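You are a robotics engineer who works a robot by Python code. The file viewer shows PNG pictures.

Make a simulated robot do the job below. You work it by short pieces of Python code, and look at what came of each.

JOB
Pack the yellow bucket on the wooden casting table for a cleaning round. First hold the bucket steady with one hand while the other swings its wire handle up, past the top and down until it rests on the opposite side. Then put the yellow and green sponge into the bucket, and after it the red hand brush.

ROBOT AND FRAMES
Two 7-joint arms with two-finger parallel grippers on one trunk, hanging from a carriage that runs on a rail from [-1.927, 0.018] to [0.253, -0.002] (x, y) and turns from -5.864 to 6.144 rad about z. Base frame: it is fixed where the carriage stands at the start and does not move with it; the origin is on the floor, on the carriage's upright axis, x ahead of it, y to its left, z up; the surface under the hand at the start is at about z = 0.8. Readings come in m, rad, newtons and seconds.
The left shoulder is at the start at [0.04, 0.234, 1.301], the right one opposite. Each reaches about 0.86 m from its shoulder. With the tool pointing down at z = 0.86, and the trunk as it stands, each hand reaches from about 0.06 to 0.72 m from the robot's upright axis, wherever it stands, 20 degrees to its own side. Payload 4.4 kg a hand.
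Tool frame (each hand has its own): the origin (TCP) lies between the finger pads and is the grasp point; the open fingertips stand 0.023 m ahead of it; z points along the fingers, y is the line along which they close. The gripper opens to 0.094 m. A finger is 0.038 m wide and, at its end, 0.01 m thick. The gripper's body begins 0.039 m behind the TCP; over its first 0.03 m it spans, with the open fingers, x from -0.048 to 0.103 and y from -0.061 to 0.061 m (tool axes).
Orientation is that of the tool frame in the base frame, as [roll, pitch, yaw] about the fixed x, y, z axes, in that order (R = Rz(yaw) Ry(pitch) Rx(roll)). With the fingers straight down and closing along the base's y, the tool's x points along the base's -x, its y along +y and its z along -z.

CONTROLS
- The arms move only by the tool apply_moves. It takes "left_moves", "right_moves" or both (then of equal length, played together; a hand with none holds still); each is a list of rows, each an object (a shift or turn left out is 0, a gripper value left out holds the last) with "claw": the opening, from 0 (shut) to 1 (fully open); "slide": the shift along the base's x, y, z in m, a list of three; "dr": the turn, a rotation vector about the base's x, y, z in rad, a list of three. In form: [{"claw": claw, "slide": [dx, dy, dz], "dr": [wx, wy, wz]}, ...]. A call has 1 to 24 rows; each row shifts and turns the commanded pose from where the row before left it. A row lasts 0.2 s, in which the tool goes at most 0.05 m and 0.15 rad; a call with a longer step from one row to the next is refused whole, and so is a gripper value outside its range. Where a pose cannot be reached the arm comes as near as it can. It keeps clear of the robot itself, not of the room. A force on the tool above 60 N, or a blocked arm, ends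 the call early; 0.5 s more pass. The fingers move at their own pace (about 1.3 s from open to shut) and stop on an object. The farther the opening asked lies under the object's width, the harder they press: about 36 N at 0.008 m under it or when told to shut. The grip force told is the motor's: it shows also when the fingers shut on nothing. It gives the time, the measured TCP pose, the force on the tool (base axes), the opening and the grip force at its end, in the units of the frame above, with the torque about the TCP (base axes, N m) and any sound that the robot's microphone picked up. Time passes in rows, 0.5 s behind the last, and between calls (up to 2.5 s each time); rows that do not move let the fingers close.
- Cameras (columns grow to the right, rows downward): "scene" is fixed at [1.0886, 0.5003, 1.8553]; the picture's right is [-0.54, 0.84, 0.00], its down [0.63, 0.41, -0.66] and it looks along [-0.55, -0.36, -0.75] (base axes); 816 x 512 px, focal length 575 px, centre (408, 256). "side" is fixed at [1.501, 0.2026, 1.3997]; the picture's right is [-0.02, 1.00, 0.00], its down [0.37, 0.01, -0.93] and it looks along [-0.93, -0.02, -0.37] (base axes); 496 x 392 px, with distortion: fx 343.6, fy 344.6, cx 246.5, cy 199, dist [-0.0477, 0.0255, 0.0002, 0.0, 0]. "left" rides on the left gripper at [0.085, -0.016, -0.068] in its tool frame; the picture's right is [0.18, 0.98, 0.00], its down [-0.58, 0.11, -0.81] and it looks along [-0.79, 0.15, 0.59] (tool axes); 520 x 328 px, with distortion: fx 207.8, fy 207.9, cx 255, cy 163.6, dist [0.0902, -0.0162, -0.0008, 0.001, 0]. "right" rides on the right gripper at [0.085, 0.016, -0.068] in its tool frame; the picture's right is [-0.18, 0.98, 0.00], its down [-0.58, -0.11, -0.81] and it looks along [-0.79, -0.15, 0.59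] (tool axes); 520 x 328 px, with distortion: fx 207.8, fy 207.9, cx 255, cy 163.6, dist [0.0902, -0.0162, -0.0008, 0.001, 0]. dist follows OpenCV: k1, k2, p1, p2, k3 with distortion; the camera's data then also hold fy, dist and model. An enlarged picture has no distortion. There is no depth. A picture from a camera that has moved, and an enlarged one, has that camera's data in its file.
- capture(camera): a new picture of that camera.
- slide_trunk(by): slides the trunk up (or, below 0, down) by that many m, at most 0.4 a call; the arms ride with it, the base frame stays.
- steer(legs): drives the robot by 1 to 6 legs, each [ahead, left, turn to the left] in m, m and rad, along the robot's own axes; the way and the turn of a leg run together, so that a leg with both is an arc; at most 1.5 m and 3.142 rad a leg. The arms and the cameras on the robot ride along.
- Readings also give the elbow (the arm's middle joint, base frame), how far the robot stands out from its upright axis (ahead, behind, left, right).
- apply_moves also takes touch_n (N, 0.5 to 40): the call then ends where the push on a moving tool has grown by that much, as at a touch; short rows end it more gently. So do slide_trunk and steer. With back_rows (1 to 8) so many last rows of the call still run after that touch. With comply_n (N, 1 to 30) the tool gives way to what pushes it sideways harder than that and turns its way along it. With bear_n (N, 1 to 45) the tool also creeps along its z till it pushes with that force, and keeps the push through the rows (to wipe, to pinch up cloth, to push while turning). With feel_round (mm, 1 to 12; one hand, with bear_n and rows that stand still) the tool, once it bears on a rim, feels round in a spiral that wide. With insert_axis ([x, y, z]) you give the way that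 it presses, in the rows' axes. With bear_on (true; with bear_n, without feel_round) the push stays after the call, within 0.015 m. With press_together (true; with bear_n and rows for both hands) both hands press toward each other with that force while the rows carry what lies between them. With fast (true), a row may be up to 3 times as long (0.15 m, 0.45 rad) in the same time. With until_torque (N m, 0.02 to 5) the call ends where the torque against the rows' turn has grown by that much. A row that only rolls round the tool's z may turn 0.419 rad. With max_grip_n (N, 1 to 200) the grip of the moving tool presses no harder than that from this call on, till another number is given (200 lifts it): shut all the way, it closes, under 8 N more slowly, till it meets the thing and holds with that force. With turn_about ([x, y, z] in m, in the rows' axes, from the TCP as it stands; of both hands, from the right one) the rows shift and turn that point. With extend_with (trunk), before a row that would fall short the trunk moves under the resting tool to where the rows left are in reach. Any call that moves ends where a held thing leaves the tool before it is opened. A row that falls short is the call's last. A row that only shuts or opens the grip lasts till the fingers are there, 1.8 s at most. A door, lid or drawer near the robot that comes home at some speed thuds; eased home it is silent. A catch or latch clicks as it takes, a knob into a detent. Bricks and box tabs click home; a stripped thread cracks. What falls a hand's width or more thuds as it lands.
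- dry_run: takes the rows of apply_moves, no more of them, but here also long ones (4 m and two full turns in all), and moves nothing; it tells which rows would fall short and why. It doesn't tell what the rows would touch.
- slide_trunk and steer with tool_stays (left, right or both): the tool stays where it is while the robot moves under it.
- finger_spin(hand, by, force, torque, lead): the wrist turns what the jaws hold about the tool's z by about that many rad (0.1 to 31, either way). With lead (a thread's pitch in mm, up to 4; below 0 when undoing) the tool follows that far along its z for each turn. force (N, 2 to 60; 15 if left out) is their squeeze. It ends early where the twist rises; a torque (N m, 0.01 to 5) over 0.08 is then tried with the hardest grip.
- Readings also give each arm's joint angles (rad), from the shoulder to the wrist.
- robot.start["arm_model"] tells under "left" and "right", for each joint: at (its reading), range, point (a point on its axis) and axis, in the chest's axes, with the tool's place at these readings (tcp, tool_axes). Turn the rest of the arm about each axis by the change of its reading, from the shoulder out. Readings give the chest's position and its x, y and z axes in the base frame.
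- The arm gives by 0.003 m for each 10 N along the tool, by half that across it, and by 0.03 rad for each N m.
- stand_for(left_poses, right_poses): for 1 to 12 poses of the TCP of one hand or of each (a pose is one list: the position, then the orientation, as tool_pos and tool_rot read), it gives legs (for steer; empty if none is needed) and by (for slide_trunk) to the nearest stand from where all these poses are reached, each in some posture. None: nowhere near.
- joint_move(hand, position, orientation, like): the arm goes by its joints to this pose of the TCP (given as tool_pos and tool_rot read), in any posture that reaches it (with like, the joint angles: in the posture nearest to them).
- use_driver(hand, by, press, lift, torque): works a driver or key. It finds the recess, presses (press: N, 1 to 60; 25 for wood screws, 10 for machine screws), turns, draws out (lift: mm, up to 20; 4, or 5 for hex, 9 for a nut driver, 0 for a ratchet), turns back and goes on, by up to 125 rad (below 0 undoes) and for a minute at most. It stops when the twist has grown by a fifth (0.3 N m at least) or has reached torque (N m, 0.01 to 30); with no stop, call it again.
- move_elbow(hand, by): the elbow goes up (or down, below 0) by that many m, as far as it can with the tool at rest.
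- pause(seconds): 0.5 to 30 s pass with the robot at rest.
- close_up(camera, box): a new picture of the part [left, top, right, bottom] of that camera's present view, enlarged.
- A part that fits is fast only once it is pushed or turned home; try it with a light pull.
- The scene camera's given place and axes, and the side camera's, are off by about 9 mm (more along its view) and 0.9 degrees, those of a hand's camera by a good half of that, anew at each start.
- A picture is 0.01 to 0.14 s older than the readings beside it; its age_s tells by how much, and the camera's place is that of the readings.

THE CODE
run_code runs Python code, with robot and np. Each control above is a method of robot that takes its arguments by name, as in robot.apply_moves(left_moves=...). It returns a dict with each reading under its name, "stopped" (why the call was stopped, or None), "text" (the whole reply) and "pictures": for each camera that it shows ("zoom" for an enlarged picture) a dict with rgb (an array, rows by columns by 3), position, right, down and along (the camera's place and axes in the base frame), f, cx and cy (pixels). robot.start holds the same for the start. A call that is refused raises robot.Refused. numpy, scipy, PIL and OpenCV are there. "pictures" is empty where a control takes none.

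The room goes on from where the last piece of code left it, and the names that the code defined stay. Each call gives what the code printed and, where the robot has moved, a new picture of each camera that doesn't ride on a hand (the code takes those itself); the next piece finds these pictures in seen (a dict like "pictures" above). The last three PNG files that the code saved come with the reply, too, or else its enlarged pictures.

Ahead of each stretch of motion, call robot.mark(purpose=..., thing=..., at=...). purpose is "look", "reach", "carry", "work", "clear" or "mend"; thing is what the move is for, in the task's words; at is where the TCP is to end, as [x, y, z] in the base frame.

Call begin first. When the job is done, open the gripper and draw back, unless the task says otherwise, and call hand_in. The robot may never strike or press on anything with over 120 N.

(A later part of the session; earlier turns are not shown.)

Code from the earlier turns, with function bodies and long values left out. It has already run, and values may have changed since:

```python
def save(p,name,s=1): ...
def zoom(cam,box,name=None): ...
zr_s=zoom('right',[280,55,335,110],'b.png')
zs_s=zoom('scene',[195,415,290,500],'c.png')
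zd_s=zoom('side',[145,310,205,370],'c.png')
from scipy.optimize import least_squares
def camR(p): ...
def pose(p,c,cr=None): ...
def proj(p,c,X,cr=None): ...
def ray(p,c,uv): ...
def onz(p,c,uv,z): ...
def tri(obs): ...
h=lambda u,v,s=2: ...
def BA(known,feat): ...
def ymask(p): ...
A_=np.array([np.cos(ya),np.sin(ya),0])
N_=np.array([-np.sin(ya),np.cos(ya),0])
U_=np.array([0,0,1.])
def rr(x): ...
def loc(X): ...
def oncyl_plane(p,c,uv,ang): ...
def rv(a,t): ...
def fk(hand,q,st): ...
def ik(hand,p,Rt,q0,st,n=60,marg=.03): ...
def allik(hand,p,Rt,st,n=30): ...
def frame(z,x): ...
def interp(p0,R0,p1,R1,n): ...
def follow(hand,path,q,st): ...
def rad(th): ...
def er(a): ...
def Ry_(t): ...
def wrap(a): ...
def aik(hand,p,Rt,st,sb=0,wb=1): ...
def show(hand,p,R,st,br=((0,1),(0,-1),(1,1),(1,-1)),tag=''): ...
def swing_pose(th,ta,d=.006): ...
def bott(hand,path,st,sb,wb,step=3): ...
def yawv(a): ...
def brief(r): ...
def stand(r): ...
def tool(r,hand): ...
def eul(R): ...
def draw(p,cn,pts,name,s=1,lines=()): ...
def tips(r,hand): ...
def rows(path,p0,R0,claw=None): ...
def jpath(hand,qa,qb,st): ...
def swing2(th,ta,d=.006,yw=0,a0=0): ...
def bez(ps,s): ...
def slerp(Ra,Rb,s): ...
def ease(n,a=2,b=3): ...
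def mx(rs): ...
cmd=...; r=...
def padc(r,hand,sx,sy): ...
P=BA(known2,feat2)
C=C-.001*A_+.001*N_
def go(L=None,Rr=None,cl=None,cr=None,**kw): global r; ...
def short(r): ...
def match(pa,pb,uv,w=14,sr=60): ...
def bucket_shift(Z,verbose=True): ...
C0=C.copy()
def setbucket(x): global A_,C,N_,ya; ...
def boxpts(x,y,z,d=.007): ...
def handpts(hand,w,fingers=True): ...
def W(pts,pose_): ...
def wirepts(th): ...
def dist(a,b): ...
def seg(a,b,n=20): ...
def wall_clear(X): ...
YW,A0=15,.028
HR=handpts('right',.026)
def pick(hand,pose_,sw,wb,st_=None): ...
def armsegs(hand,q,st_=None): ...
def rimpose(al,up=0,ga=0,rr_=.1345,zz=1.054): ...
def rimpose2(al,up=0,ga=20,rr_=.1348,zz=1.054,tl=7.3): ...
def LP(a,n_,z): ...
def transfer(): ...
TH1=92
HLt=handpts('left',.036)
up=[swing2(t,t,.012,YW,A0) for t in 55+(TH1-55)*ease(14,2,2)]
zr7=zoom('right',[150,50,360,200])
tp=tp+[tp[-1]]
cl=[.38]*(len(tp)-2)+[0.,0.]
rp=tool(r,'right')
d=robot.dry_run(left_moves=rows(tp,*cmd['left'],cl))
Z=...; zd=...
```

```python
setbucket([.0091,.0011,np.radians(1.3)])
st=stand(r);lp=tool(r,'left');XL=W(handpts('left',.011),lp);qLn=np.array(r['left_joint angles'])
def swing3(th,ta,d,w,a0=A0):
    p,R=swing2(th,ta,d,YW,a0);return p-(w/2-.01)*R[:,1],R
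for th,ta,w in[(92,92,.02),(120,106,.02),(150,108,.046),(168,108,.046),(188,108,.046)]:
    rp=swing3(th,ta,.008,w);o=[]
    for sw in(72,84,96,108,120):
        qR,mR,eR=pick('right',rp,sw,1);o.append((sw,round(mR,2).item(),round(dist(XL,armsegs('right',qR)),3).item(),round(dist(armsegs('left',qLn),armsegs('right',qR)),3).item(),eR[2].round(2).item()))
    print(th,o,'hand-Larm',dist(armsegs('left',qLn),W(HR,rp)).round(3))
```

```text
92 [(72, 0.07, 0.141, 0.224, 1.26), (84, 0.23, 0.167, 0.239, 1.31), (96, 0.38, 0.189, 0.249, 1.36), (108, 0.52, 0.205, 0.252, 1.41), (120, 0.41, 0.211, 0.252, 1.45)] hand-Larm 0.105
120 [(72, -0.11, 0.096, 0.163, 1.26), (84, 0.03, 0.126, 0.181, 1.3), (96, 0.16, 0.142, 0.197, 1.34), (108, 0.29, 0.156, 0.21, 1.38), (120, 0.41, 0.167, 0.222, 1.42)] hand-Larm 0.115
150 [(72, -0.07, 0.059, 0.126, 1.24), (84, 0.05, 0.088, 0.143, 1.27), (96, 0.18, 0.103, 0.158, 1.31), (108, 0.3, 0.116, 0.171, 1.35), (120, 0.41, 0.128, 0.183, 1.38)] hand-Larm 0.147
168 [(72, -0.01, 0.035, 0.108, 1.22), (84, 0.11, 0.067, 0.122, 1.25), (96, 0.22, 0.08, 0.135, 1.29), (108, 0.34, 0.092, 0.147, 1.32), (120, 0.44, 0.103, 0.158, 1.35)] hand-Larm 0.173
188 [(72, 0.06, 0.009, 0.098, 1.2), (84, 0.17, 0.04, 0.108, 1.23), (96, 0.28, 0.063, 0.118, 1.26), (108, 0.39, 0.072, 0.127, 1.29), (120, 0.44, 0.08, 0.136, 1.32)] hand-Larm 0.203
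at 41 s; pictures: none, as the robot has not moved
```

```python
robot.mark(purpose='work',thing='wire handle',at=swing3(183,108,.012,.046)[0].tolist())
r=robot.move_elbow(hand='right',by=.16);short(r)
ths=92+(156-92)*ease(22,2,2)
ws=np.interp(ths,[120,152],[.02,.046])
dn=[swing3(t,np.interp(t,[92,104,125],[92,103,108]),np.interp(t,[120,156],[.012,.007]),w,np.interp(t,[122,156],[A0,.034])) for t,w in zip(ths,ws)]
cr=[0. if w<.0205 else w/.094 for w in ws]
d=robot.dry_run(right_moves=rows(dn,*cmd['right'],cr));print(d['text'])
if d['text'].startswith('every row') and r['right_elbow'][2]>1.39 and r['left_grip_force']>10:
    go(Rr=dn,cr=cr,touch_n=8);short(r)
    zr7=zoom('right',[150,50,360,200]);save(zr7,'a.png',2)
    Z=zoom('scene',[300,250,540,480],'b.png');bucket_shift(Z)
    zd=zoom('side',[250,150,350,250]);save(zd,'c.png',2)
```

```text
t 42.9 stopped None chest z 1.3015
left [0.5841, 0.1178, 1.0552] err [-0.6  2.3  1.2] F [-2.3, -0.9, -0.1] T [0.14, -0.06, 0.36] w 0.0105 g 19.4 q [1.826, -0.229, -2.046, 1.829, -1.874, 0.881, 1.012] el [0.3888, 0.3606, 1.3759]
right [0.6655, 0.2575, 1.2017] err [ 0.8  0.8 -0. ] F [2.4, 1.1, -0.3] T [0.04, -0.05, -0.03] w 0.0198 g 6.3 q [2.032, 0.538, -2.086, 1.658, -0.937, 1.384, -1.836] el [0.7304, -0.038, 1.4386]
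every row is in reach
t 49.6 stopped None chest z 1.3011
left [0.5845, 0.1181, 1.0553] err [-0.2  2.6  1.3] F [-0.8, 0.1, -0.3] T [0.1, -0.18, 0.09] w 0.0104 g 19.0 q [1.826, -0.227, -2.046, 1.829, -1.874, 0.878, 1.004] el [0.3888, 0.3606, 1.3759]
right [0.6251, 0.3706, 1.1243] err [-0.1  0.9  0.4] F [-0.5, 0.4, 0.7] T [0.0, -0.01, 0.01] w 0.0469 g 0.9 q [1.82, 0.075, -2.147, 1.143, -0.909, 1.566, -1.826] el [0.6567, 0.1235, 1.3779]
(357, 70) 0.69 [11.4 -6.1  0. ]
(523, 102) 0.46 [ -8.2 -44.3  -0. ]
(588, 244) 0.38 [ 10.  -23.8   0. ]
(233, 170) 0.92 [11.7 -0.4  0. ]
(376, 385) 0.33 [ 7.2 22.1  0. ]
(465, 390) 0.84 [13.8  0.2  0. ]
shift mm [11.5 -0.4] turn deg 0.08
at 50 s; pictures: scene, side, a.png, b.png, c.png
```

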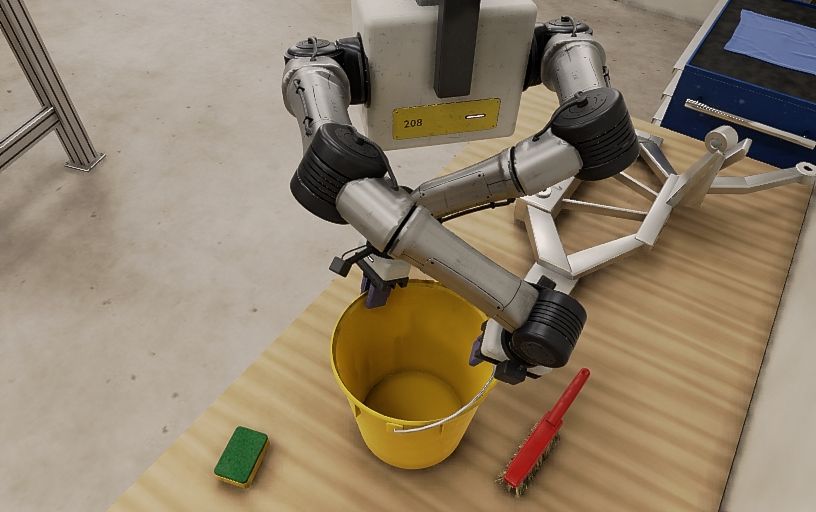

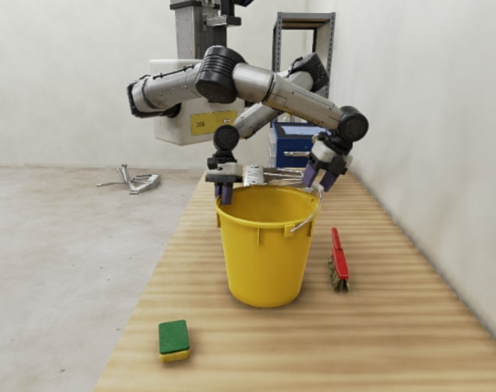

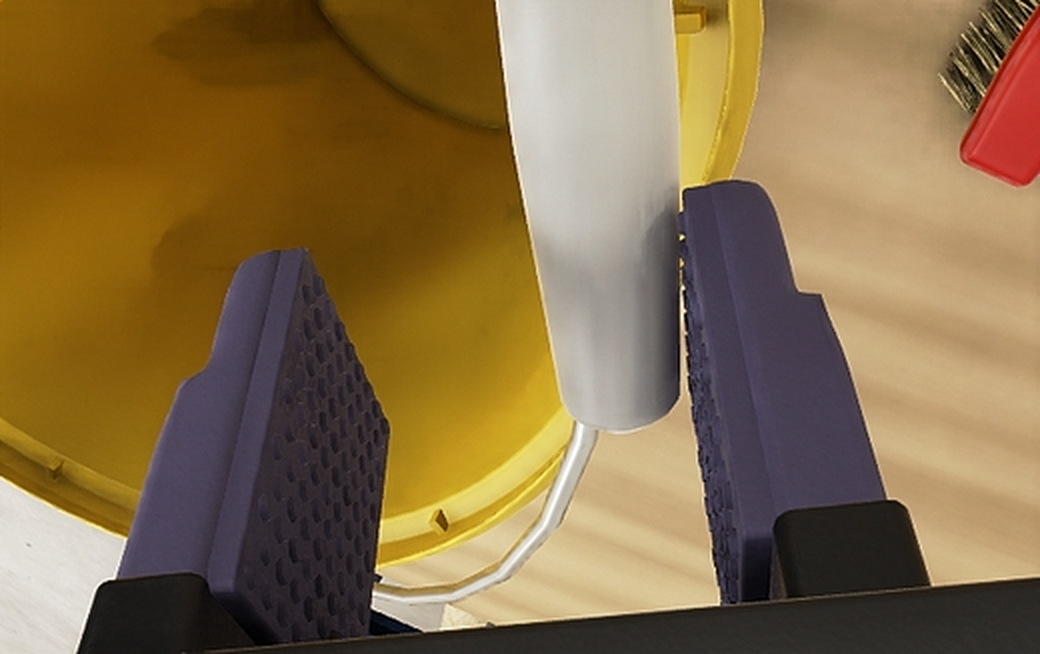

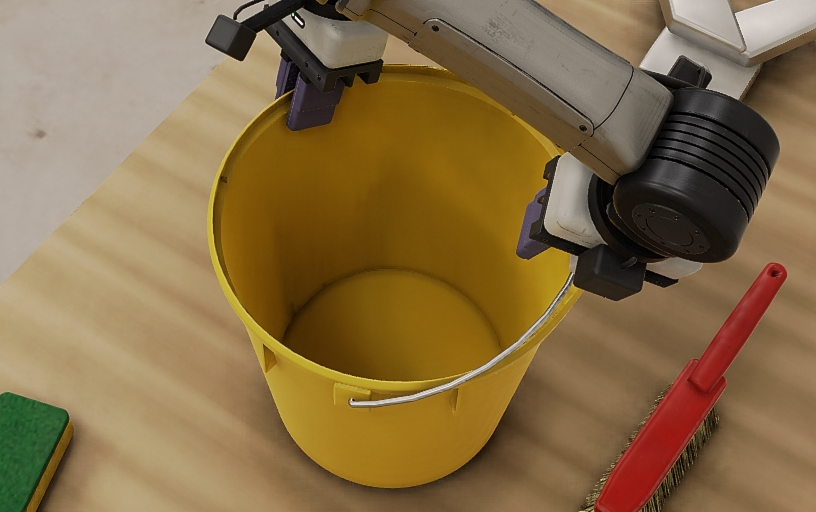

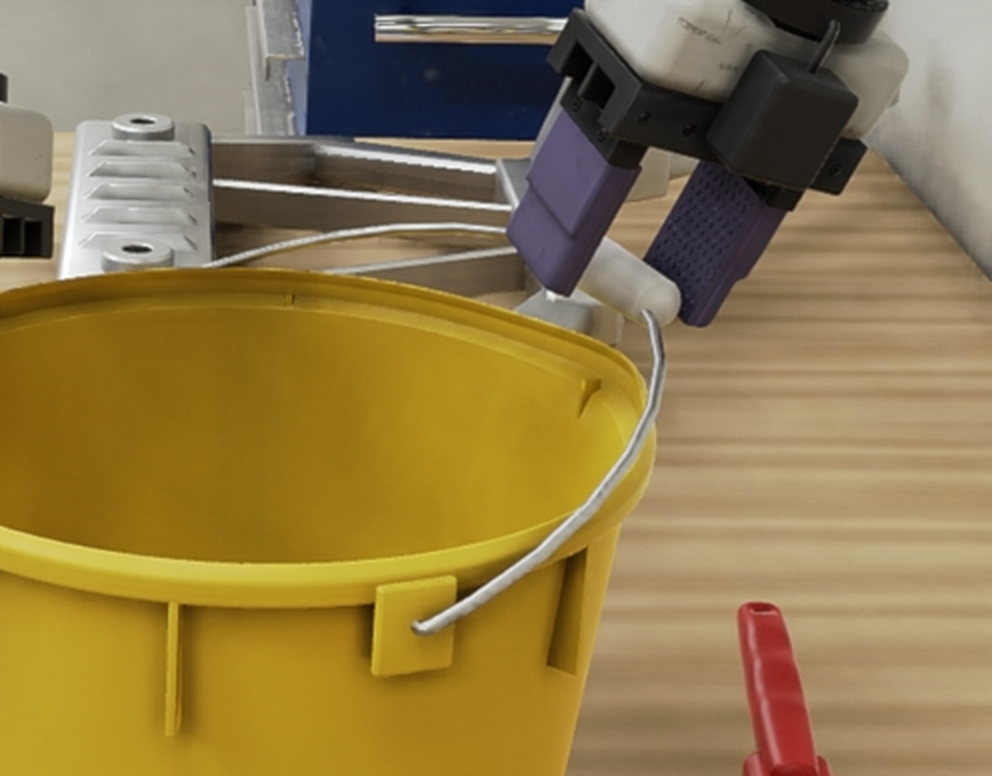

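```python
def fitb(obs):
    def f(x):
        o=[]
        for n,p,cn,uv in obs:
            X=C0+np.r_[x[:2],0]+rv([0,0,1],x[2])@(P[n]-C0);o+=list((proj(p,cn,X)[0]-uv)/p['f']*np.linalg.norm(X-p['position'])*1000)
        return np.array(o)
    s=least_squares(f,[.01,0,0],x_scale=.01);print((s.x[:2]*1000).round(1),np.degrees(s.x[2]).round(2),s.fun.round(1));return s.x
x=fitb([('piv',Z,'scene',(352,401)),('piv',zd,'side',h(418,626)),('n0',Z,'scene',(223,179)),('n3',zd,'side',h(590,385)),('n2',zd,'side',h(290,300)),('r-30',zd,'side',h(173,736)),('r30',zd,'side',h(575,672))])
setbucket(x)
print('tips',[loc(t).round(4) for t in tips(r,'right')])
g=tri([(zd,'side',h(647,313)),(zr7,'right',h(587,427))]);l=loc(g);print('wire end',l,np.hypot(l[1],l[2]-C[2]),180-np.degrees(np.arctan2(l[2]-C[2],l[1])))
def spout_clear(X):
    l=np.c_[(X-C)@A_,(X-C)@N_];an=np.degrees(np.arctan2(l[:,1],l[:,0]));rr_=np.hypot(*l.T)
    ex=np.interp(abs(an-90),[0,5,10,15,20,27],[.0095,.0085,.0065,.004,.002,0])
    zc=np.clip(X[:,2],.8,1.067);ro=.1405+ex-(1.06-zc)*.13;ri=.130-(1.06-zc)*.115
    return np.hypot(np.maximum(np.maximum(rr_-ro,ri-rr_),0),X[:,2]-zc).min()
Re=swing2(160,108,0,YW,0)[1]
def tippose(n_,z_,w,a=.034):
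    return LP(a,n_,z_)-Re@np.array([0,w/2,.023]),Re
p,R=cmd['right'];l0=loc(p+R@[0,.0234,.023]);print('now',l0)
way=np.array([[l0[1],l0[2]],[.1435,1.088],[.147,1.080],[.1495,1.072],[.1505,1.064],[.1505,1.056],[.1505,1.048],[.151,1.041],[.1518,1.035],[.153,1.030],[.1545,1.027],[.1565,1.025],[.158,1.025]])
ws=np.interp(range(len(way)-1),[0,3],[.048,.054])
dn=[tippose(n_,z_,w,l0[0]) for (n_,z_),w in zip(way[1:],ws)]
print([spout_clear(W(handpts('right',w),pp)).round(4).item() for pp,w in zip(dn,ws)])
print(mx(rows(dn,*cmd['right'])),robot.dry_run(right_moves=rows(dn,*cmd['right']))['text'])
qR,mR,eR=pick('right',dn[-1],124,1);print(qR,dist(XL,armsegs('right',qR)),dist(armsegs('left',qLn),armsegs('right',qR)))
```

```text
[12.2 -0.3] -0.04 [ 0.  -0.9 -0.1  0.   1.4  1.5 -1.   1.   0.1 -0.  -0.4  0.3 -0.   0.4]
tips [array([0.0461, 0.0986, 1.1057]), array([0.0452, 0.1432, 1.0913]), array([0.0093, 0.1009, 1.1151]), array([0.0084, 0.1455, 1.1006])]
wire end [0.04668516 0.12918137 1.09805561] 0.13920068793127507 158.12863142731032
now [0.02649363 0.14342803 1.09553249]
[0.0169, 0.0113, 0.0064, 0.0023, 0.0028, 0.0038, 0.0052, 0.0068, 0.0086, 0.0083, 0.0057, 0.0049]
(np.float64(0.0081), np.float64(0.023)) every row is in reach
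[ 1.69424134  0.02557    -2.17376239  1.05458942 -0.95506203  1.49872555
 -1.82643971] 0.08585077693704529 0.14160292811191502
at 50 s; pictures: scene, side
```

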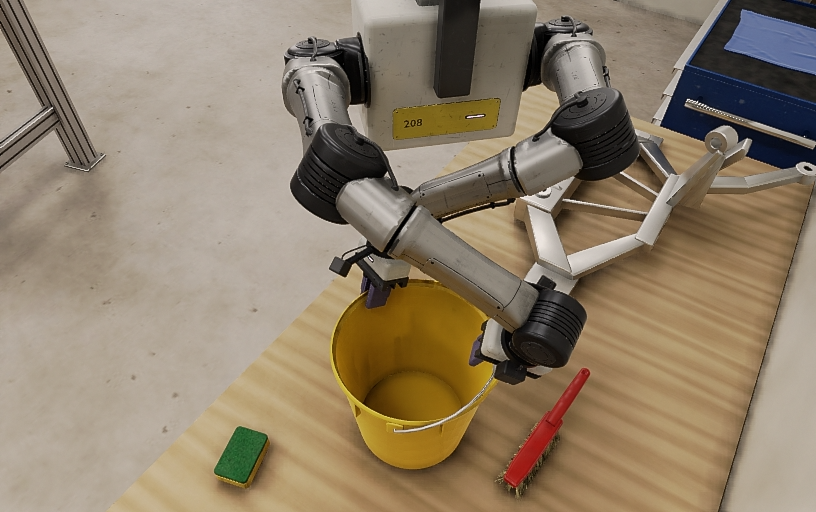

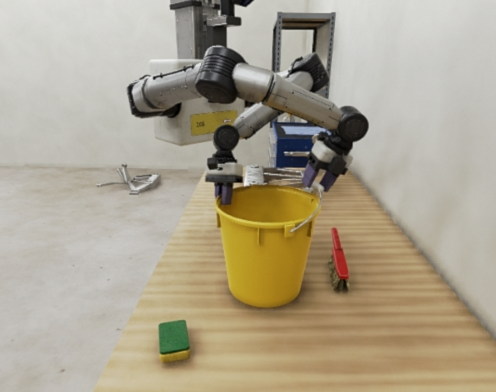

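```python
way=np.array([[.145,1.090],[.1475,1.082],[.1498,1.073],[.151,1.064],[.1518,1.056],[.1522,1.048],[.1524,1.041],[.1528,1.035],[.1535,1.031],[.155,1.028],[.157,1.027],[.159,1.027]])
ws=np.interp(range(len(way)),[0,3],[.05,.058])
dn=[tippose(n_,z_,w,l0[0]) for (n_,z_),w in zip(way,ws)]
print([spout_clear(W(handpts('right',w),pp)).round(4).item() for pp,w in zip(dn,ws)])
robot.mark(purpose='work',thing='wire handle',at=dn[-1][0].tolist())
go(Rr=dn,cr=list(ws/.094),touch_n=6);short(r)
zr7=zoom('right',[150,50,360,200]);save(zr7,'a.png',2)
Z=zoom('scene',[300,250,540,480],'b.png')
zd=zoom('side',[250,150,350,250]);save(zd,'c.png',2)
```

```text
[0.0192, 0.0131, 0.0073, 0.0028, 0.0041, 0.0055, 0.0066, 0.0078, 0.009, 0.0109, 0.0095, 0.0077]
t 53.2 stopped None chest z 1.3011
left [0.5846, 0.118, 1.0552] err [-0.1  2.5  1.2] F [-0.2, -0.3, -0.8] T [0.06, -0.04, -0.07] w 0.0104 g 19.3 q [1.826, -0.227, -2.046, 1.826, -1.866, 0.876, 0.993] el [0.3888, 0.3606, 1.3759]
right [0.6211, 0.3787, 1.0572] err [-0.2 -0.4  0.1] F [0.4, 0.8, -0.2] T [0.02, 0.04, -0.01] w 0.0592 g 0.0 q [1.696, 0.03, -2.166, 1.056, -0.958, 1.51, -1.824] el [0.6466, 0.1385, 1.3314]
at 53 s; pictures: scene, side, a.png, b.png, c.png
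```

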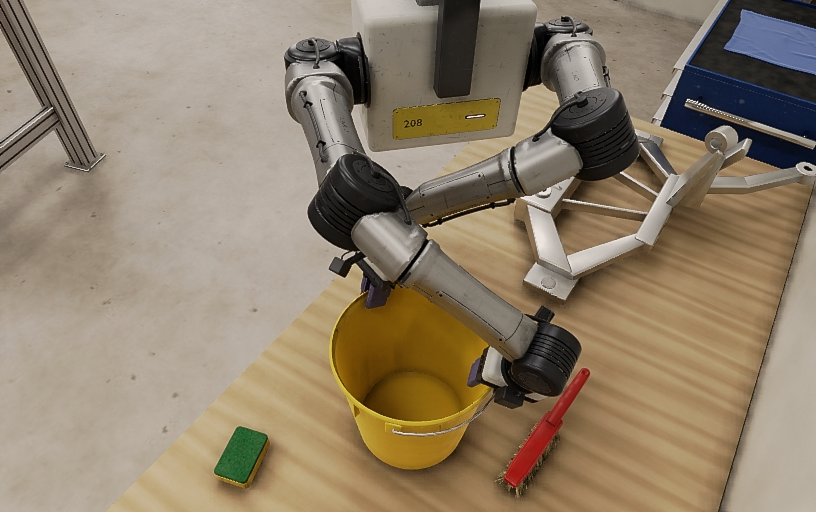

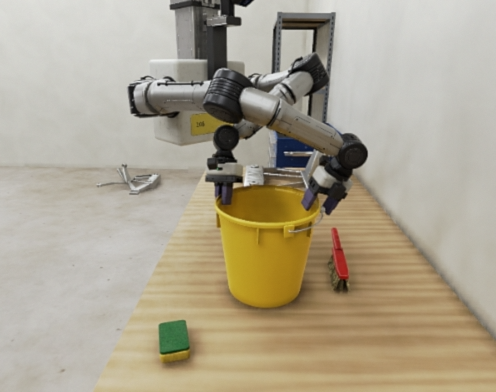

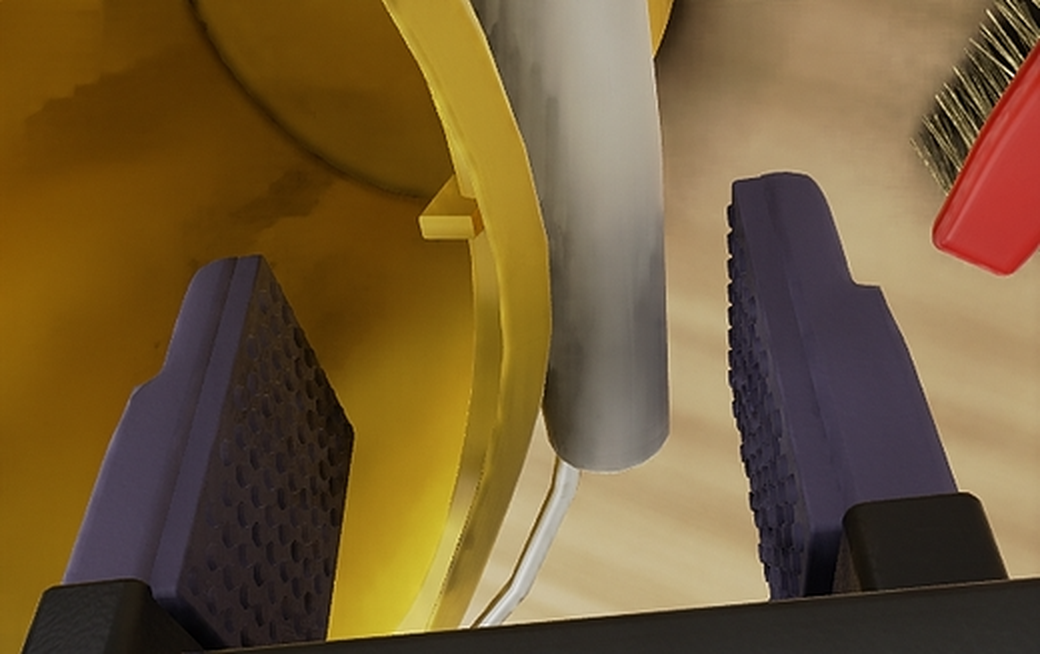

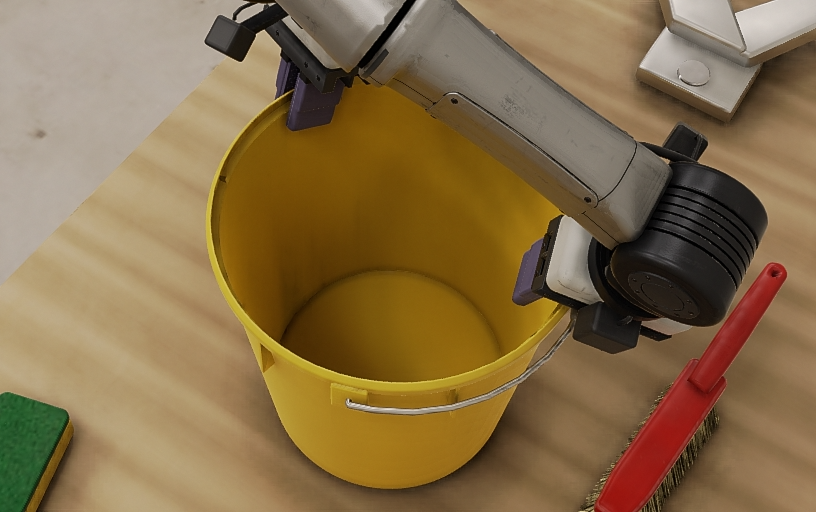

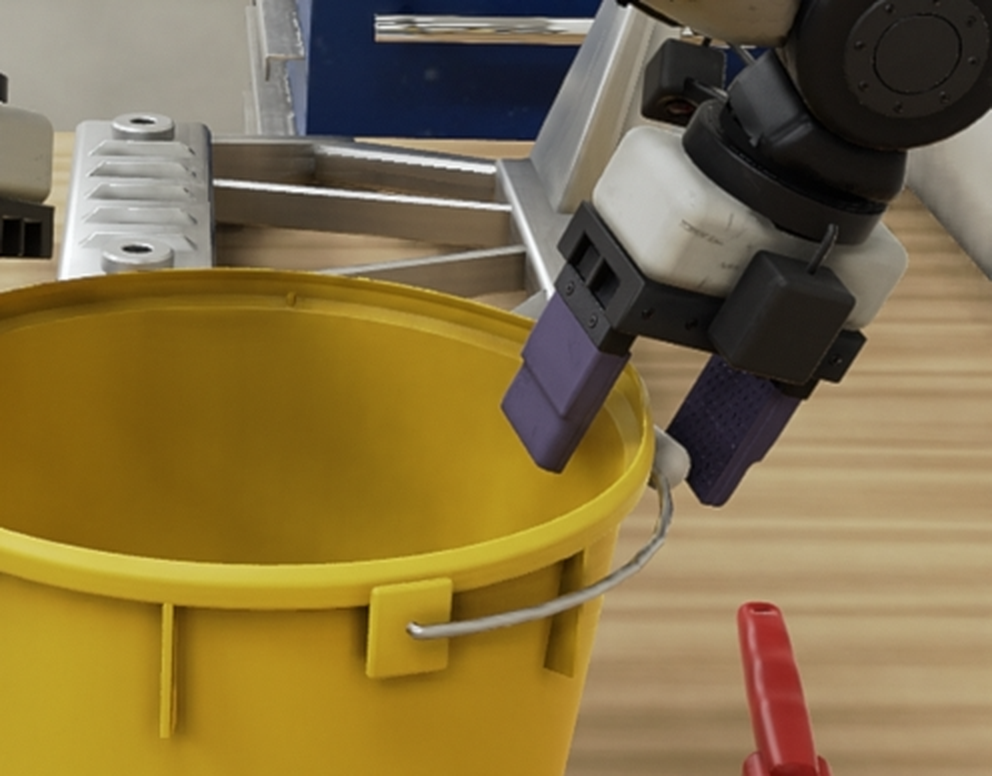

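```python
x=fitb([('piv',Z,'scene',(348,401)),('piv',zd,'side',h(412,628)),('n0',Z,'scene',(222,178)),('n2',zd,'side',h(291,300)),('r-30',zd,'side',h(166,738)),('r30',zd,'side',h(572,675))]);setbucket(x)
g=tri([(zd,'side',h(658,474)),(zr7,'right',h(568,463))]);l=loc(g);print('wire end',l,np.hypot(l[1],l[2]-C[2]),180-np.degrees(np.arctan2(l[2]-C[2],l[1])))
for p,cn,us in[(zs_s,'scene',[(381,62),(566,120),(425,410),(229,347)]),(zr_s,'right',[h(344,282),h(570,183),h(652,448),h(441,529)])]:
    Q=np.array([onz(p,cn,u,.83) for u in us]);print(Q.mean(0),np.degrees(np.arctan2(*(Q[2]+Q[3]-Q[0]-Q[1])[[1,0]])))
print('sponge bottom',tri([(zs_s,'scene',(432,442)),(zd_s,'side',h(675,612))]))
for be in(60,80,100,120):
  for zc in(1.301,1.36,1.40):
    st_=(st[0],st[1],zc,st[3]);pp=C+.033*yawv(be);pp[2]=.834;ps=(pp,frame(-U_,-yawv(be)));o=[]
    for sw in(100,112,124,136,148):
        qR,mR,eR=pick('right',ps,sw,1,st_);o.append((sw,round(mR,2).item(),wall_clear(armsegs('right',qR,st_)).round(3).item()))
    print(be,zc,o,qR.round(2),wall_clear(W(handpts('right',.085),ps)).round(3))
for n in('hole','hb1','hb2','bf'):print(n,P[n])
```

```text
[13.3 -1.3] -0.51 [ 0.1 -0.8 -0.3  0.   1.   1.7 -0.1  0.4 -0.4  0.  -0.5  0.3]
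wire end [0.04667047 0.13965065 1.03838302] 0.13986925677040443 183.2038043109021
[0.8829467  0.02522245 0.83      ] 16.285999739863346
[0.88603601 0.02592469 0.83      ] 16.45130580856137
sponge bottom [0.9201494  0.06644414 0.80386845]
60 1.301 [(100, 0.68, 0.017), (112, 0.46, 0.038), (124, 0.26, 0.058), (136, 0.06, 0.078), (148, -0.11, 0.09)] [ 1.59  0.12 -2.68  1.43 -1.27  0.49 -2.28] 0.027
60 1.36 [(100, 0.65, 0.032), (112, 0.46, 0.05), (124, 0.25, 0.068), (136, 0.06, 0.085), (148, -0.12, 0.09)] [ 1.44  0.09 -2.69  1.26 -1.23  0.47 -2.36] 0.027
60 1.4 [(100, 0.58, 0.043), (112, 0.46, 0.059), (124, 0.26, 0.074), (136, 0.06, 0.089), (148, -0.13, 0.09)] [ 1.33  0.06 -2.69  1.11 -1.16  0.46 -2.46] 0.027
80 1.301 [(100, 0.4, 0.021), (112, 0.44, 0.042), (124, 0.25, 0.064), (136, 0.06, 0.085), (148, -0.11, 0.089)] [ 1.59  0.1  -2.68  1.44 -1.28  0.49 -2.59] 0.027
80 1.36 [(100, 0.33, 0.036), (112, 0.37, 0.055), (124, 0.25, 0.073), (136, 0.06, 0.089), (148, -0.13, 0.09)] [ 1.44  0.07 -2.69  1.27 -1.24  0.46 -2.67] 0.027
80 1.4 [(100, 0.26, 0.047), (112, 0.3, 0.064), (124, 0.25, 0.079), (136, 0.05, 0.09), (148, -0.13, 0.09)] [ 1.33  0.04 -2.7   1.12 -1.17  0.45 -2.77] 0.027
100 1.301 [(100, 0.08, 0.023), (112, 0.13, 0.045), (124, 0.16, 0.068), (136, 0.06, 0.089), (148, -0.12, 0.089)] [ 1.59  0.09 -2.68  1.46 -1.32  0.48 -2.89] 0.027
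100 1.36 [(100, 0.02, 0.038), (112, 0.07, 0.057), (124, 0.09, 0.077), (136, 0.05, 0.089), (148, -0.13, 0.089)] [ 1.44  0.05 -2.7   1.29 -1.28  0.45 -2.96] 0.027
100 1.4 [(100, -0.05, 0.048), (112, -0.0, 0.065), (124, 0.02, 0.082), (136, 0.01, 0.089), (148, -0.14, 0.089)] [ 1.33  0.03 -2.71  1.15 -1.21  0.44 -3.05] 0.027
120 1.301 [(100, -0.06, 0.023), (112, -0.11, 0.046), (124, -0.14, 0.069), (136, -0.13, 0.089), (148, -0.12, 0.089)] [ 1.6   0.08 -2.68  1.5  -1.37  0.47  3.12] 0.027
120 1.36 [(100, 0.01, 0.037), (112, -0.05, 0.057), (124, -0.08, 0.077), (136, -0.09, 0.089), (148, -0.14, 0.089)] [ 1.45  0.05 -2.7   1.33 -1.34  0.44  3.05] 0.027
120 1.4 [(100, 0.07, 0.047), (112, 0.02, 0.065), (124, -0.01, 0.082), (136, -0.01, 0.089), (148, -0.15, 0.089)] [ 1.34  0.02 -2.71  1.19 -1.27  0.43  2.96] 0.027
hole [0.40321616 0.48649273 0.87341229]
hb1 [0.53495741 0.46462243 0.86473183]
hb2 [0.53730616 0.48236054 0.86446519]
bf [0.66735833 0.45864489 0.85784711]
at 53 s; pictures: none, as the robot has not moved
```

```python
SP=np.array([.8845,.0255,.828]);Rsp=frame(-U_,-yawv(16.4))
tb=np.radians(30);Rbr=frame(yawv(-6)*np.sin(tb)-U_*np.cos(tb),yawv(-6));BR=np.array([.490,.4778,.868])
p0,R0_=cmd['right'];a=p0-.058*R0_[:,2]
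n=19
pathR=[(p0-u*R0_[:,2],R0_) for u in(.005,.016,.03,.044,.058)]+[(bez([a,a+[.08,-.02,.05],[.92,.10,1.20],[.89,.025,1.03],SP+.065*U_],s),slerp(R0_,Rsp,min(1,s*1.15))) for s in ease(n,1,3)]
crs=[.63]*5+[1.]*n
p0,R0_=cmd['left'];a=p0-.052*R0_[:,2];b=BR-.07*Rbr[:,2];n=18
pathL=[(p0-u*R0_[:,2],R0_) for u in(0,0,.005,.018,.035,.052)]+[(bez([a,a+[-.08,.03,.04],[.40,.42,1.14],b-.07*Rbr[:,2],b],s),slerp(R0_,Rbr,s)) for s in ease(n,1,3)]
cls=[.42]*6+[.6]*n
print(mx(rows(pathR,*cmd['right'])),mx(rows(pathL,*cmd['left'])))
XR=[W(handpts('right',c*.094),pp) for pp,c in zip(pathR,crs)];XLs=[W(handpts('left',c*.094),pp) for pp,c in zip(pathL,cls)]
print('R',[spout_clear(X).round(3).item() for X in XR]);print('L',[spout_clear(X).round(3).item() for X in XLs])
print('LR',[dist(a,b).round(2).item() for a,b in zip(XR,XLs)]);print('Lwire',min(dist(X,wirepts(183)) for X in XLs))
print('L-Rarm',[dist(X,armsegs('right',pick('right',pp,124,1)[0])).round(3).item() for X,pp in zip(XLs,pathR)][:12])
print(robot.dry_run(left_moves=rows(pathL,*cmd['left']),right_moves=rows(pathR,*cmd['right']))['text'])
```

```text
(np.float64(0.0433), np.float64(0.028)) (np.float64(0.0391), np.float64(0.022))
R [0.008, 0.007, 0.007, 0.014, 0.027, 0.04, 0.042, 0.041, 0.041, 0.043, 0.044, 0.043, 0.038, 0.036, 0.048, 0.067, 0.073, 0.075, 0.087, 0.097, 0.106, 0.111, 0.113, 0.114]
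L [0.011, 0.011, 0.011, 0.011, 0.012, 0.014, 0.021, 0.025, 0.028, 0.029, 0.032, 0.035, 0.038, 0.049, 0.066, 0.086, 0.101, 0.103, 0.107, 0.112, 0.117, 0.12, 0.12, 0.12]
LR [0.17, 0.17, 0.17, 0.18, 0.19, 0.18, 0.18, 0.17, 0.14, 0.11, 0.11, 0.14, 0.2, 0.25, 0.31, 0.36, 0.41, 0.45, 0.48, 0.5, 0.51, 0.51, 0.51, 0.51]
Lwire 0.05140620475296072
L-Rarm [0.088, 0.089, 0.087, 0.08, 0.07, 0.068, 0.09, 0.131, 0.166, 0.199, 0.238, 0.277]
every row is in reach
at 53 s; pictures: scene, side
```

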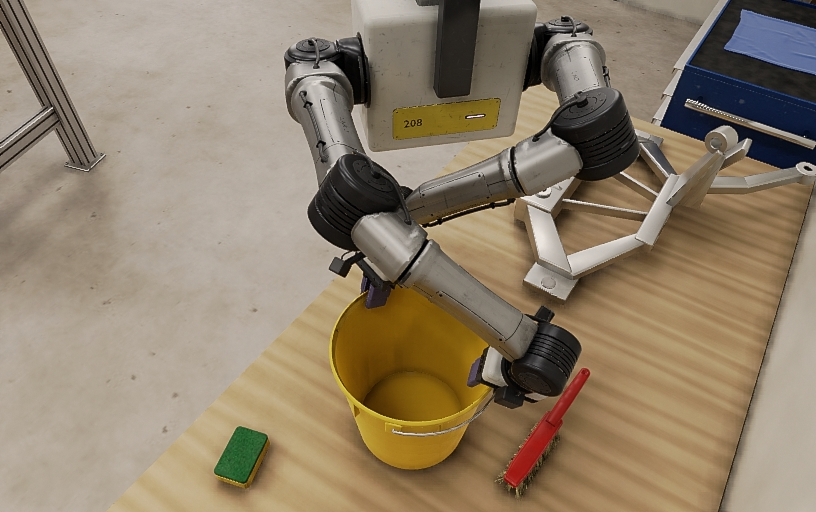

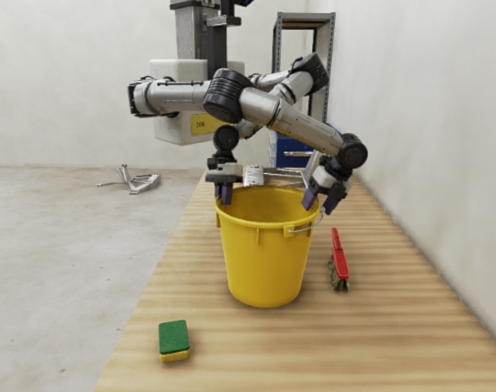

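```python
p0,R0_=cmd['right'];dv=-R0_[:,2]-.08*N_
pa=[(p0+u*dv,R0_) for u in(.006,.019,.035,.049,.058)];a=pa[-1][0]
print([spout_clear(W(handpts('right',.059),pp)).round(3).item() for pp in pa])
robot.mark(purpose='clear',thing='wire handle',at=a.tolist())
go(Rr=pa)
pathR=[(bez([a,a+[.08,-.02,.05],[.92,.10,1.20],[.89,.025,1.03],SP+.06*U_],s),slerp(R0_,Rsp,min(1,s*1.15))) for s in ease(24,1,4)]
if r['stopped'] is None:
    robot.mark(purpose='reach',thing='yellow and green sponge',at=SP.tolist())
    go(L=pathL,Rr=pathR,cl=cls,cr=1.)
short(r)
R8=robot.capture(camera='right')['pictures']['right'];L8=robot.capture(camera='left')['pictures']['left']
spc=[np.r_[SP[:2],.83]+a*.0467*yawv(16.4)+b*.032*yawv(106.4) for a,b in((1,1),(1,-1),(-1,-1),(-1,1),(1,1))]
draw(R8,'right',[],'a.png',2,lines=[spc]);draw(L8,'left',[P[k] for k in('hole','hb1','hb2','bf')]+[BR],'b.png',2)
Z=zoom('scene',[300,250,540,480],'c.png');bucket_shift(Z)
```

```text
[0.008, 0.009, 0.01, 0.019, 0.027]
t 59.9 stopped None chest z 1.2997
left [0.4535, 0.4816, 0.9279] err [-1.7  0.1 -0.7] F [-0.3, 0.2, 0.0] T [-0.01, 0.01, 0.01] w 0.0563 g 0.0 q [1.463, 0.714, -2.112, 1.78, -2.075, 0.503, 0.469] el [0.1123, 0.5621, 1.2502]
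right [0.8864, 0.0254, 0.8877] err [ 1.9 -0.1 -0.3] F [0.5, -0.1, 0.2] T [0.03, -0.02, 0.0] w 0.094 g 0.0 q [1.424, 1.019, -2.117, 1.414, -1.546, 0.895, -2.232] el [0.7608, -0.2003, 1.2536]
(357, 70) 0.96 [12.2  0.   0. ]
(523, 102) 0.9 [13.3  0.3 -0. ]
(588, 244) 0.94 [14.2 -0.2  0. ]
(233, 170) 0.93 [11.8 -1.3  0. ]
(376, 385) 0.42 [-10.2  26.    0. ]
(465, 390) 0.43 [-38.5   9.3   0. ]
shift mm [13.  -0.8] turn deg -0.54
at 60 s; pictures: scene, side, a.png, b.png, c.png
```

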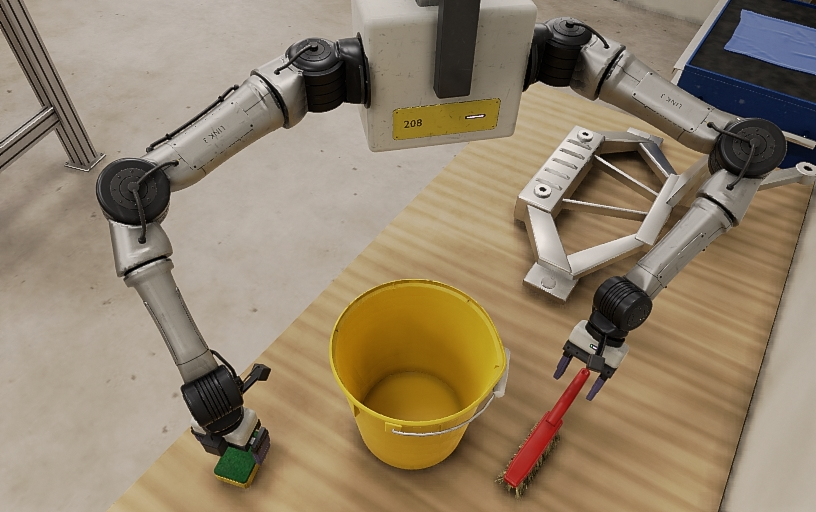

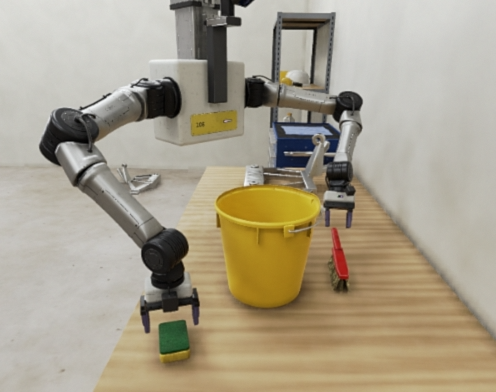

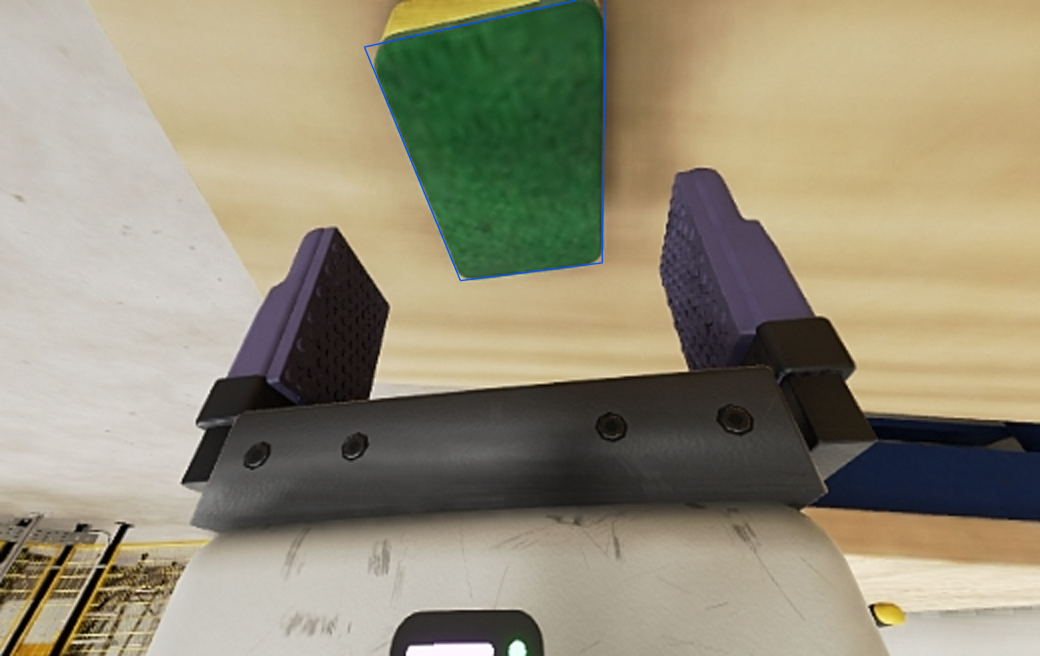

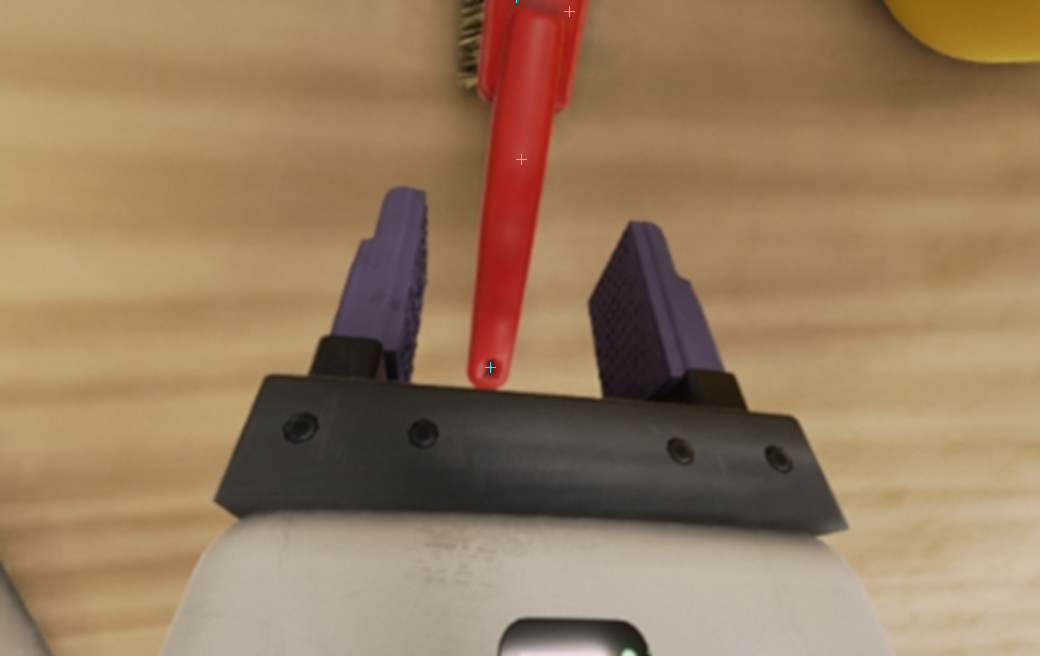

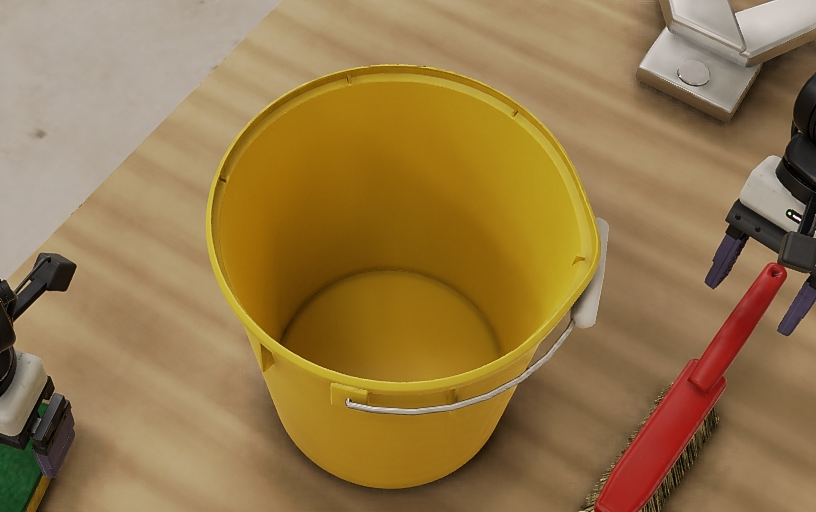

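```python
setbucket([.013,-.0008,np.radians(-.5)])
p0,_=cmd['right'];tg=SP+[-.001,0,.001]
path=[(p0+(tg-p0)*s,Rsp) for s in ease(5,1,2)];path+=[path[-1]]*2
robot.mark(purpose='reach',thing='yellow and green sponge',at=tg.tolist())
go(Rr=path,cr=[1,1,1,.9,.85,.5,.5],max_grip_n=10);short(r)
be=80;PS=C+.033*yawv(be);PS[2]=.836;Rps=frame(-U_,-yawv(be))
top=PS.copy();top[2]=1.10
path=[(bez([tg,tg+[0,0,.22],[.84,.07,1.24],top+[0,0,.14],top],s),slerp(Rsp,Rps,np.clip((s-.08)/.82,0,1))) for s in ease(22,3,3)]
HS=np.r_[handpts('right',.064),boxpts((-.047,.047),(-.032,.032),(0,.03))]
wc=[wall_clear(W(HS,pp)).round(3).item() for pp in path];print(wc,mx(rows(path,*cmd['right'])))
d=robot.dry_run(right_moves=rows(path+[(PS,Rps)],*cmd['right']));print(d['text'])
if d['text'].startswith('every row') and min(wc)>.02 and .05<r['right_width']<.068:
    robot.mark(purpose='carry',thing='yellow and green sponge',at=PS.tolist())
    go(Rr=path);short(r)
    R8=robot.capture(camera='right')['pictures']['right'];save(R8,'a.png',2)
```

```text
t 64.1 stopped None chest z 1.2997
left [0.4532, 0.4818, 0.9279] err [-2.   0.3 -0.7] F [-0.2, 0.4, 0.3] T [-0.01, 0.03, 0.0] w 0.0563 g 0.0 q [1.463, 0.714, -2.112, 1.78, -2.075, 0.504, 0.469] el [0.1123, 0.5621, 1.2502]
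right [0.8837, 0.0264, 0.8296] err [0.2 0.9 0.6] F [0.1, -0.5, 0.0] T [-0.02, -0.04, -0.03] w 0.0526 g 6.2 q [1.285, 0.934, -2.096, 1.269, -1.513, 0.803, -2.281] el [0.7572, -0.1751, 1.2194]
   left_mean force : [0.28, -0.31, 0.03]
   right_mean force : [-0.08, -0.51, 0.1]
[0.12, 0.117, 0.11, 0.106, 0.102, 0.094, 0.085, 0.075, 0.062, 0.059, 0.064, 0.076, 0.086, 0.091, 0.092, 0.091, 0.087, 0.078, 0.063, 0.051, 0.046, 0.045] (np.float64(0.0436), np.float64(0.071))
every row is in reach
t 69.0 stopped None chest z 1.3004
left [0.4524, 0.4828, 0.9291] err [-2.8  1.3  0.5] F [0.0, 0.3, -0.3] T [-0.03, 0.0, 0.0] w 0.0563 g 0.1 q [1.461, 0.714, -2.114, 1.78, -2.077, 0.503, 0.469] el [0.1123, 0.5621, 1.2502]
right [0.6466, 0.2701, 1.0989] err [ 0.2 -0.2 -1.1] F [0.2, 0.1, -0.8] T [0.02, 0.0, -0.01] w 0.0524 g 6.2 q [1.738, 0.565, -1.909, 1.819, -1.492, 1.297, -2.529] el [0.7523, -0.0278, 1.3447]
at 69 s; pictures: scene, side, a.png
```

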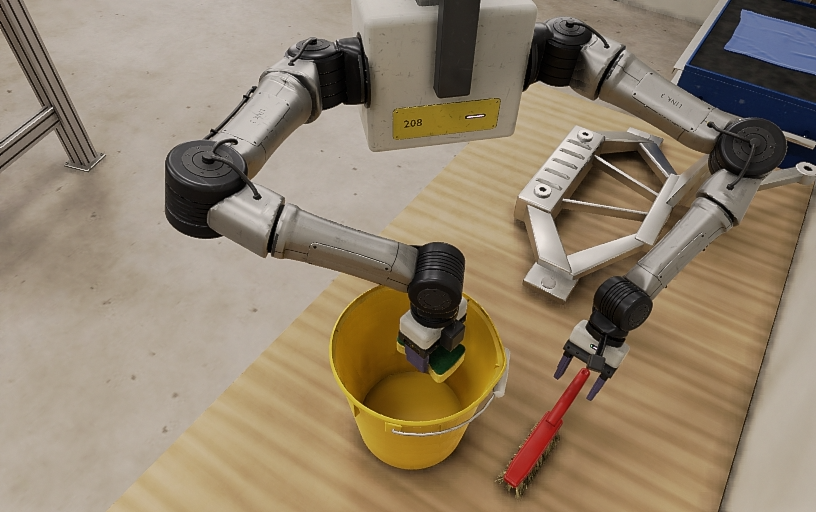

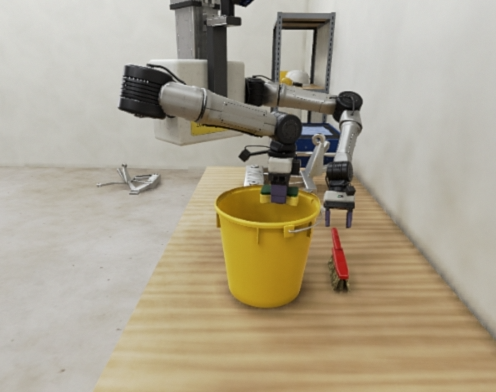

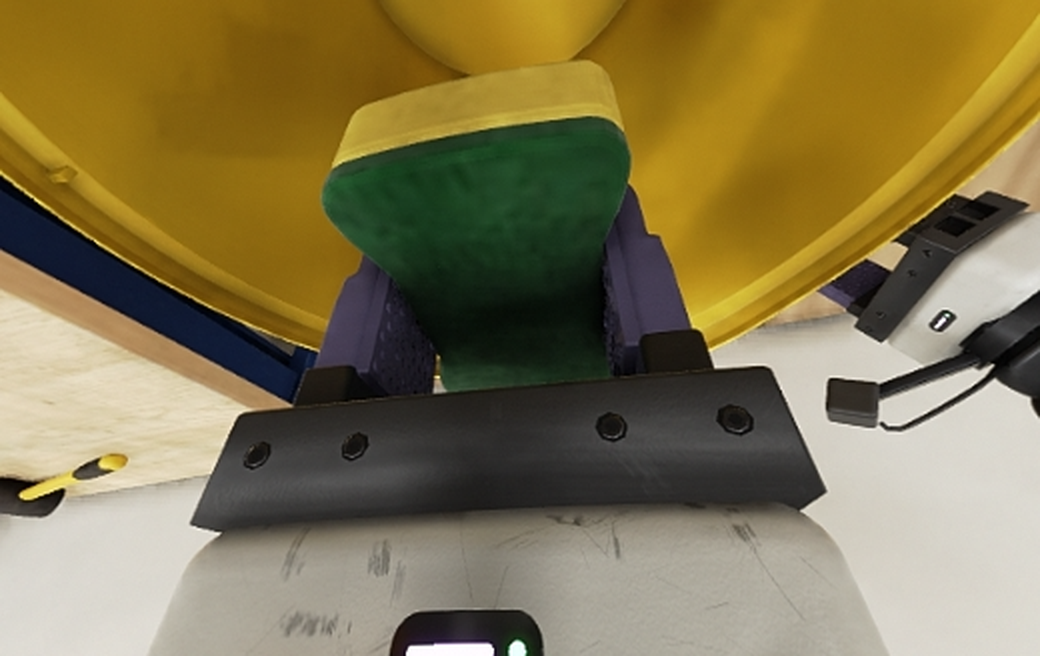

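```python
st=stand(r);qR=np.array(r['right_joint angles'])
down=[(top+(PS-top)*s,Rps) for s in np.linspace(0,1,15)]
qs,es=follow('right',down,qR,st);print('as is',wall_clear(armsegs('right',qs[-1])).round(3))
for sw in(120,128,132,136):
    q_,m_,e_=pick('right',down[0],sw,1);qs,es=follow('right',down,q_,st);print(sw,m_.round(2),e_.round(3),wall_clear(armsegs('right',qs[-1])).round(3),qs[-1].round(2))
robot.mark(purpose='carry',thing='yellow and green sponge',at=PS.tolist())
r=robot.move_elbow(hand='right',by=.125);short(r)
qs,es=follow('right',down,np.array(r['right_joint angles']),st);cl_=wall_clear(armsegs('right',qs[-1]));print(cl_)
if cl_>.065:
    mid=PS.copy();mid[2]=.862
    go(Rr=[(top+(mid-top)*s,Rps) for s in ease(11,2,3)]);short(r)
    print(wall_clear(armsegs('right',np.array(r['right_joint angles']))))
    R8=robot.capture(camera='right')['pictures']['right'];save(R8,'a.png',2)
    Z=zoom('scene',[300,250,540,480],'b.png');bucket_shift(Z,False)
```

```text
as is 0.039
120 0.39 [ 0.734 -0.01   1.405] 0.066 [ 1.44  0.31 -2.33  1.45 -1.62  0.77 -2.53]
128 0.26 [0.718 0.003 1.435] 0.081 [ 1.51  0.24 -2.46  1.45 -1.52  0.66 -2.53]
132 0.2 [0.709 0.01  1.449] 0.088 [ 1.54  0.2  -2.53  1.45 -1.45  0.61 -2.54]
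136 0.14 [0.699 0.017 1.461] 0.089 [ 1.54  0.2  -2.53  1.45 -1.45  0.61 -2.54]
t 70.2 stopped None chest z 1.2995
left [0.4522, 0.4831, 0.929] err [-3.   1.6  0.4] F [0.3, -0.3, -0.3] T [0.0, 0.0, 0.0] w 0.0563 g 0.1 q [1.463, 0.716, -2.114, 1.782, -2.075, 0.504, 0.468] el [0.1123, 0.5621, 1.2502]
right [0.6467, 0.2702, 1.099] err [ 0.3 -0.1 -1. ] F [-0.4, 0.4, 0.0] T [-0.02, 0.02, -0.02] w 0.0524 g 6.7 q [2.131, 0.307, -2.485, 1.82, -1.077, 0.819, -2.688] el [0.686, 0.0213, 1.4727]
0.08918890688300425
t 72.9 stopped None chest z 1.3015
left [0.4526, 0.4828, 0.9291] err [-2.6  1.3  0.5] F [0.1, 0.4, 0.4] T [0.02, -0.02, 0.04] w 0.0563 g 0.1 q [1.459, 0.714, -2.114, 1.778, -2.079, 0.501, 0.469] el [0.1123, 0.5619, 1.2539]
right [0.6466, 0.2699, 0.8612] err [ 0.2 -0.4 -0.8] F [-0.5, 0.3, -0.5] T [-0.02, -0.03, -0.02] w 0.0524 g 5.9 q [1.421, 0.382, -2.192, 1.506, -1.698, 0.89, -2.532] el [0.7246, 0.0285, 1.233]
0.06536072445285662
shift mm [13.2 -0.7] turn deg -0.38
at 73 s; pictures: scene, side, a.png, b.png
```

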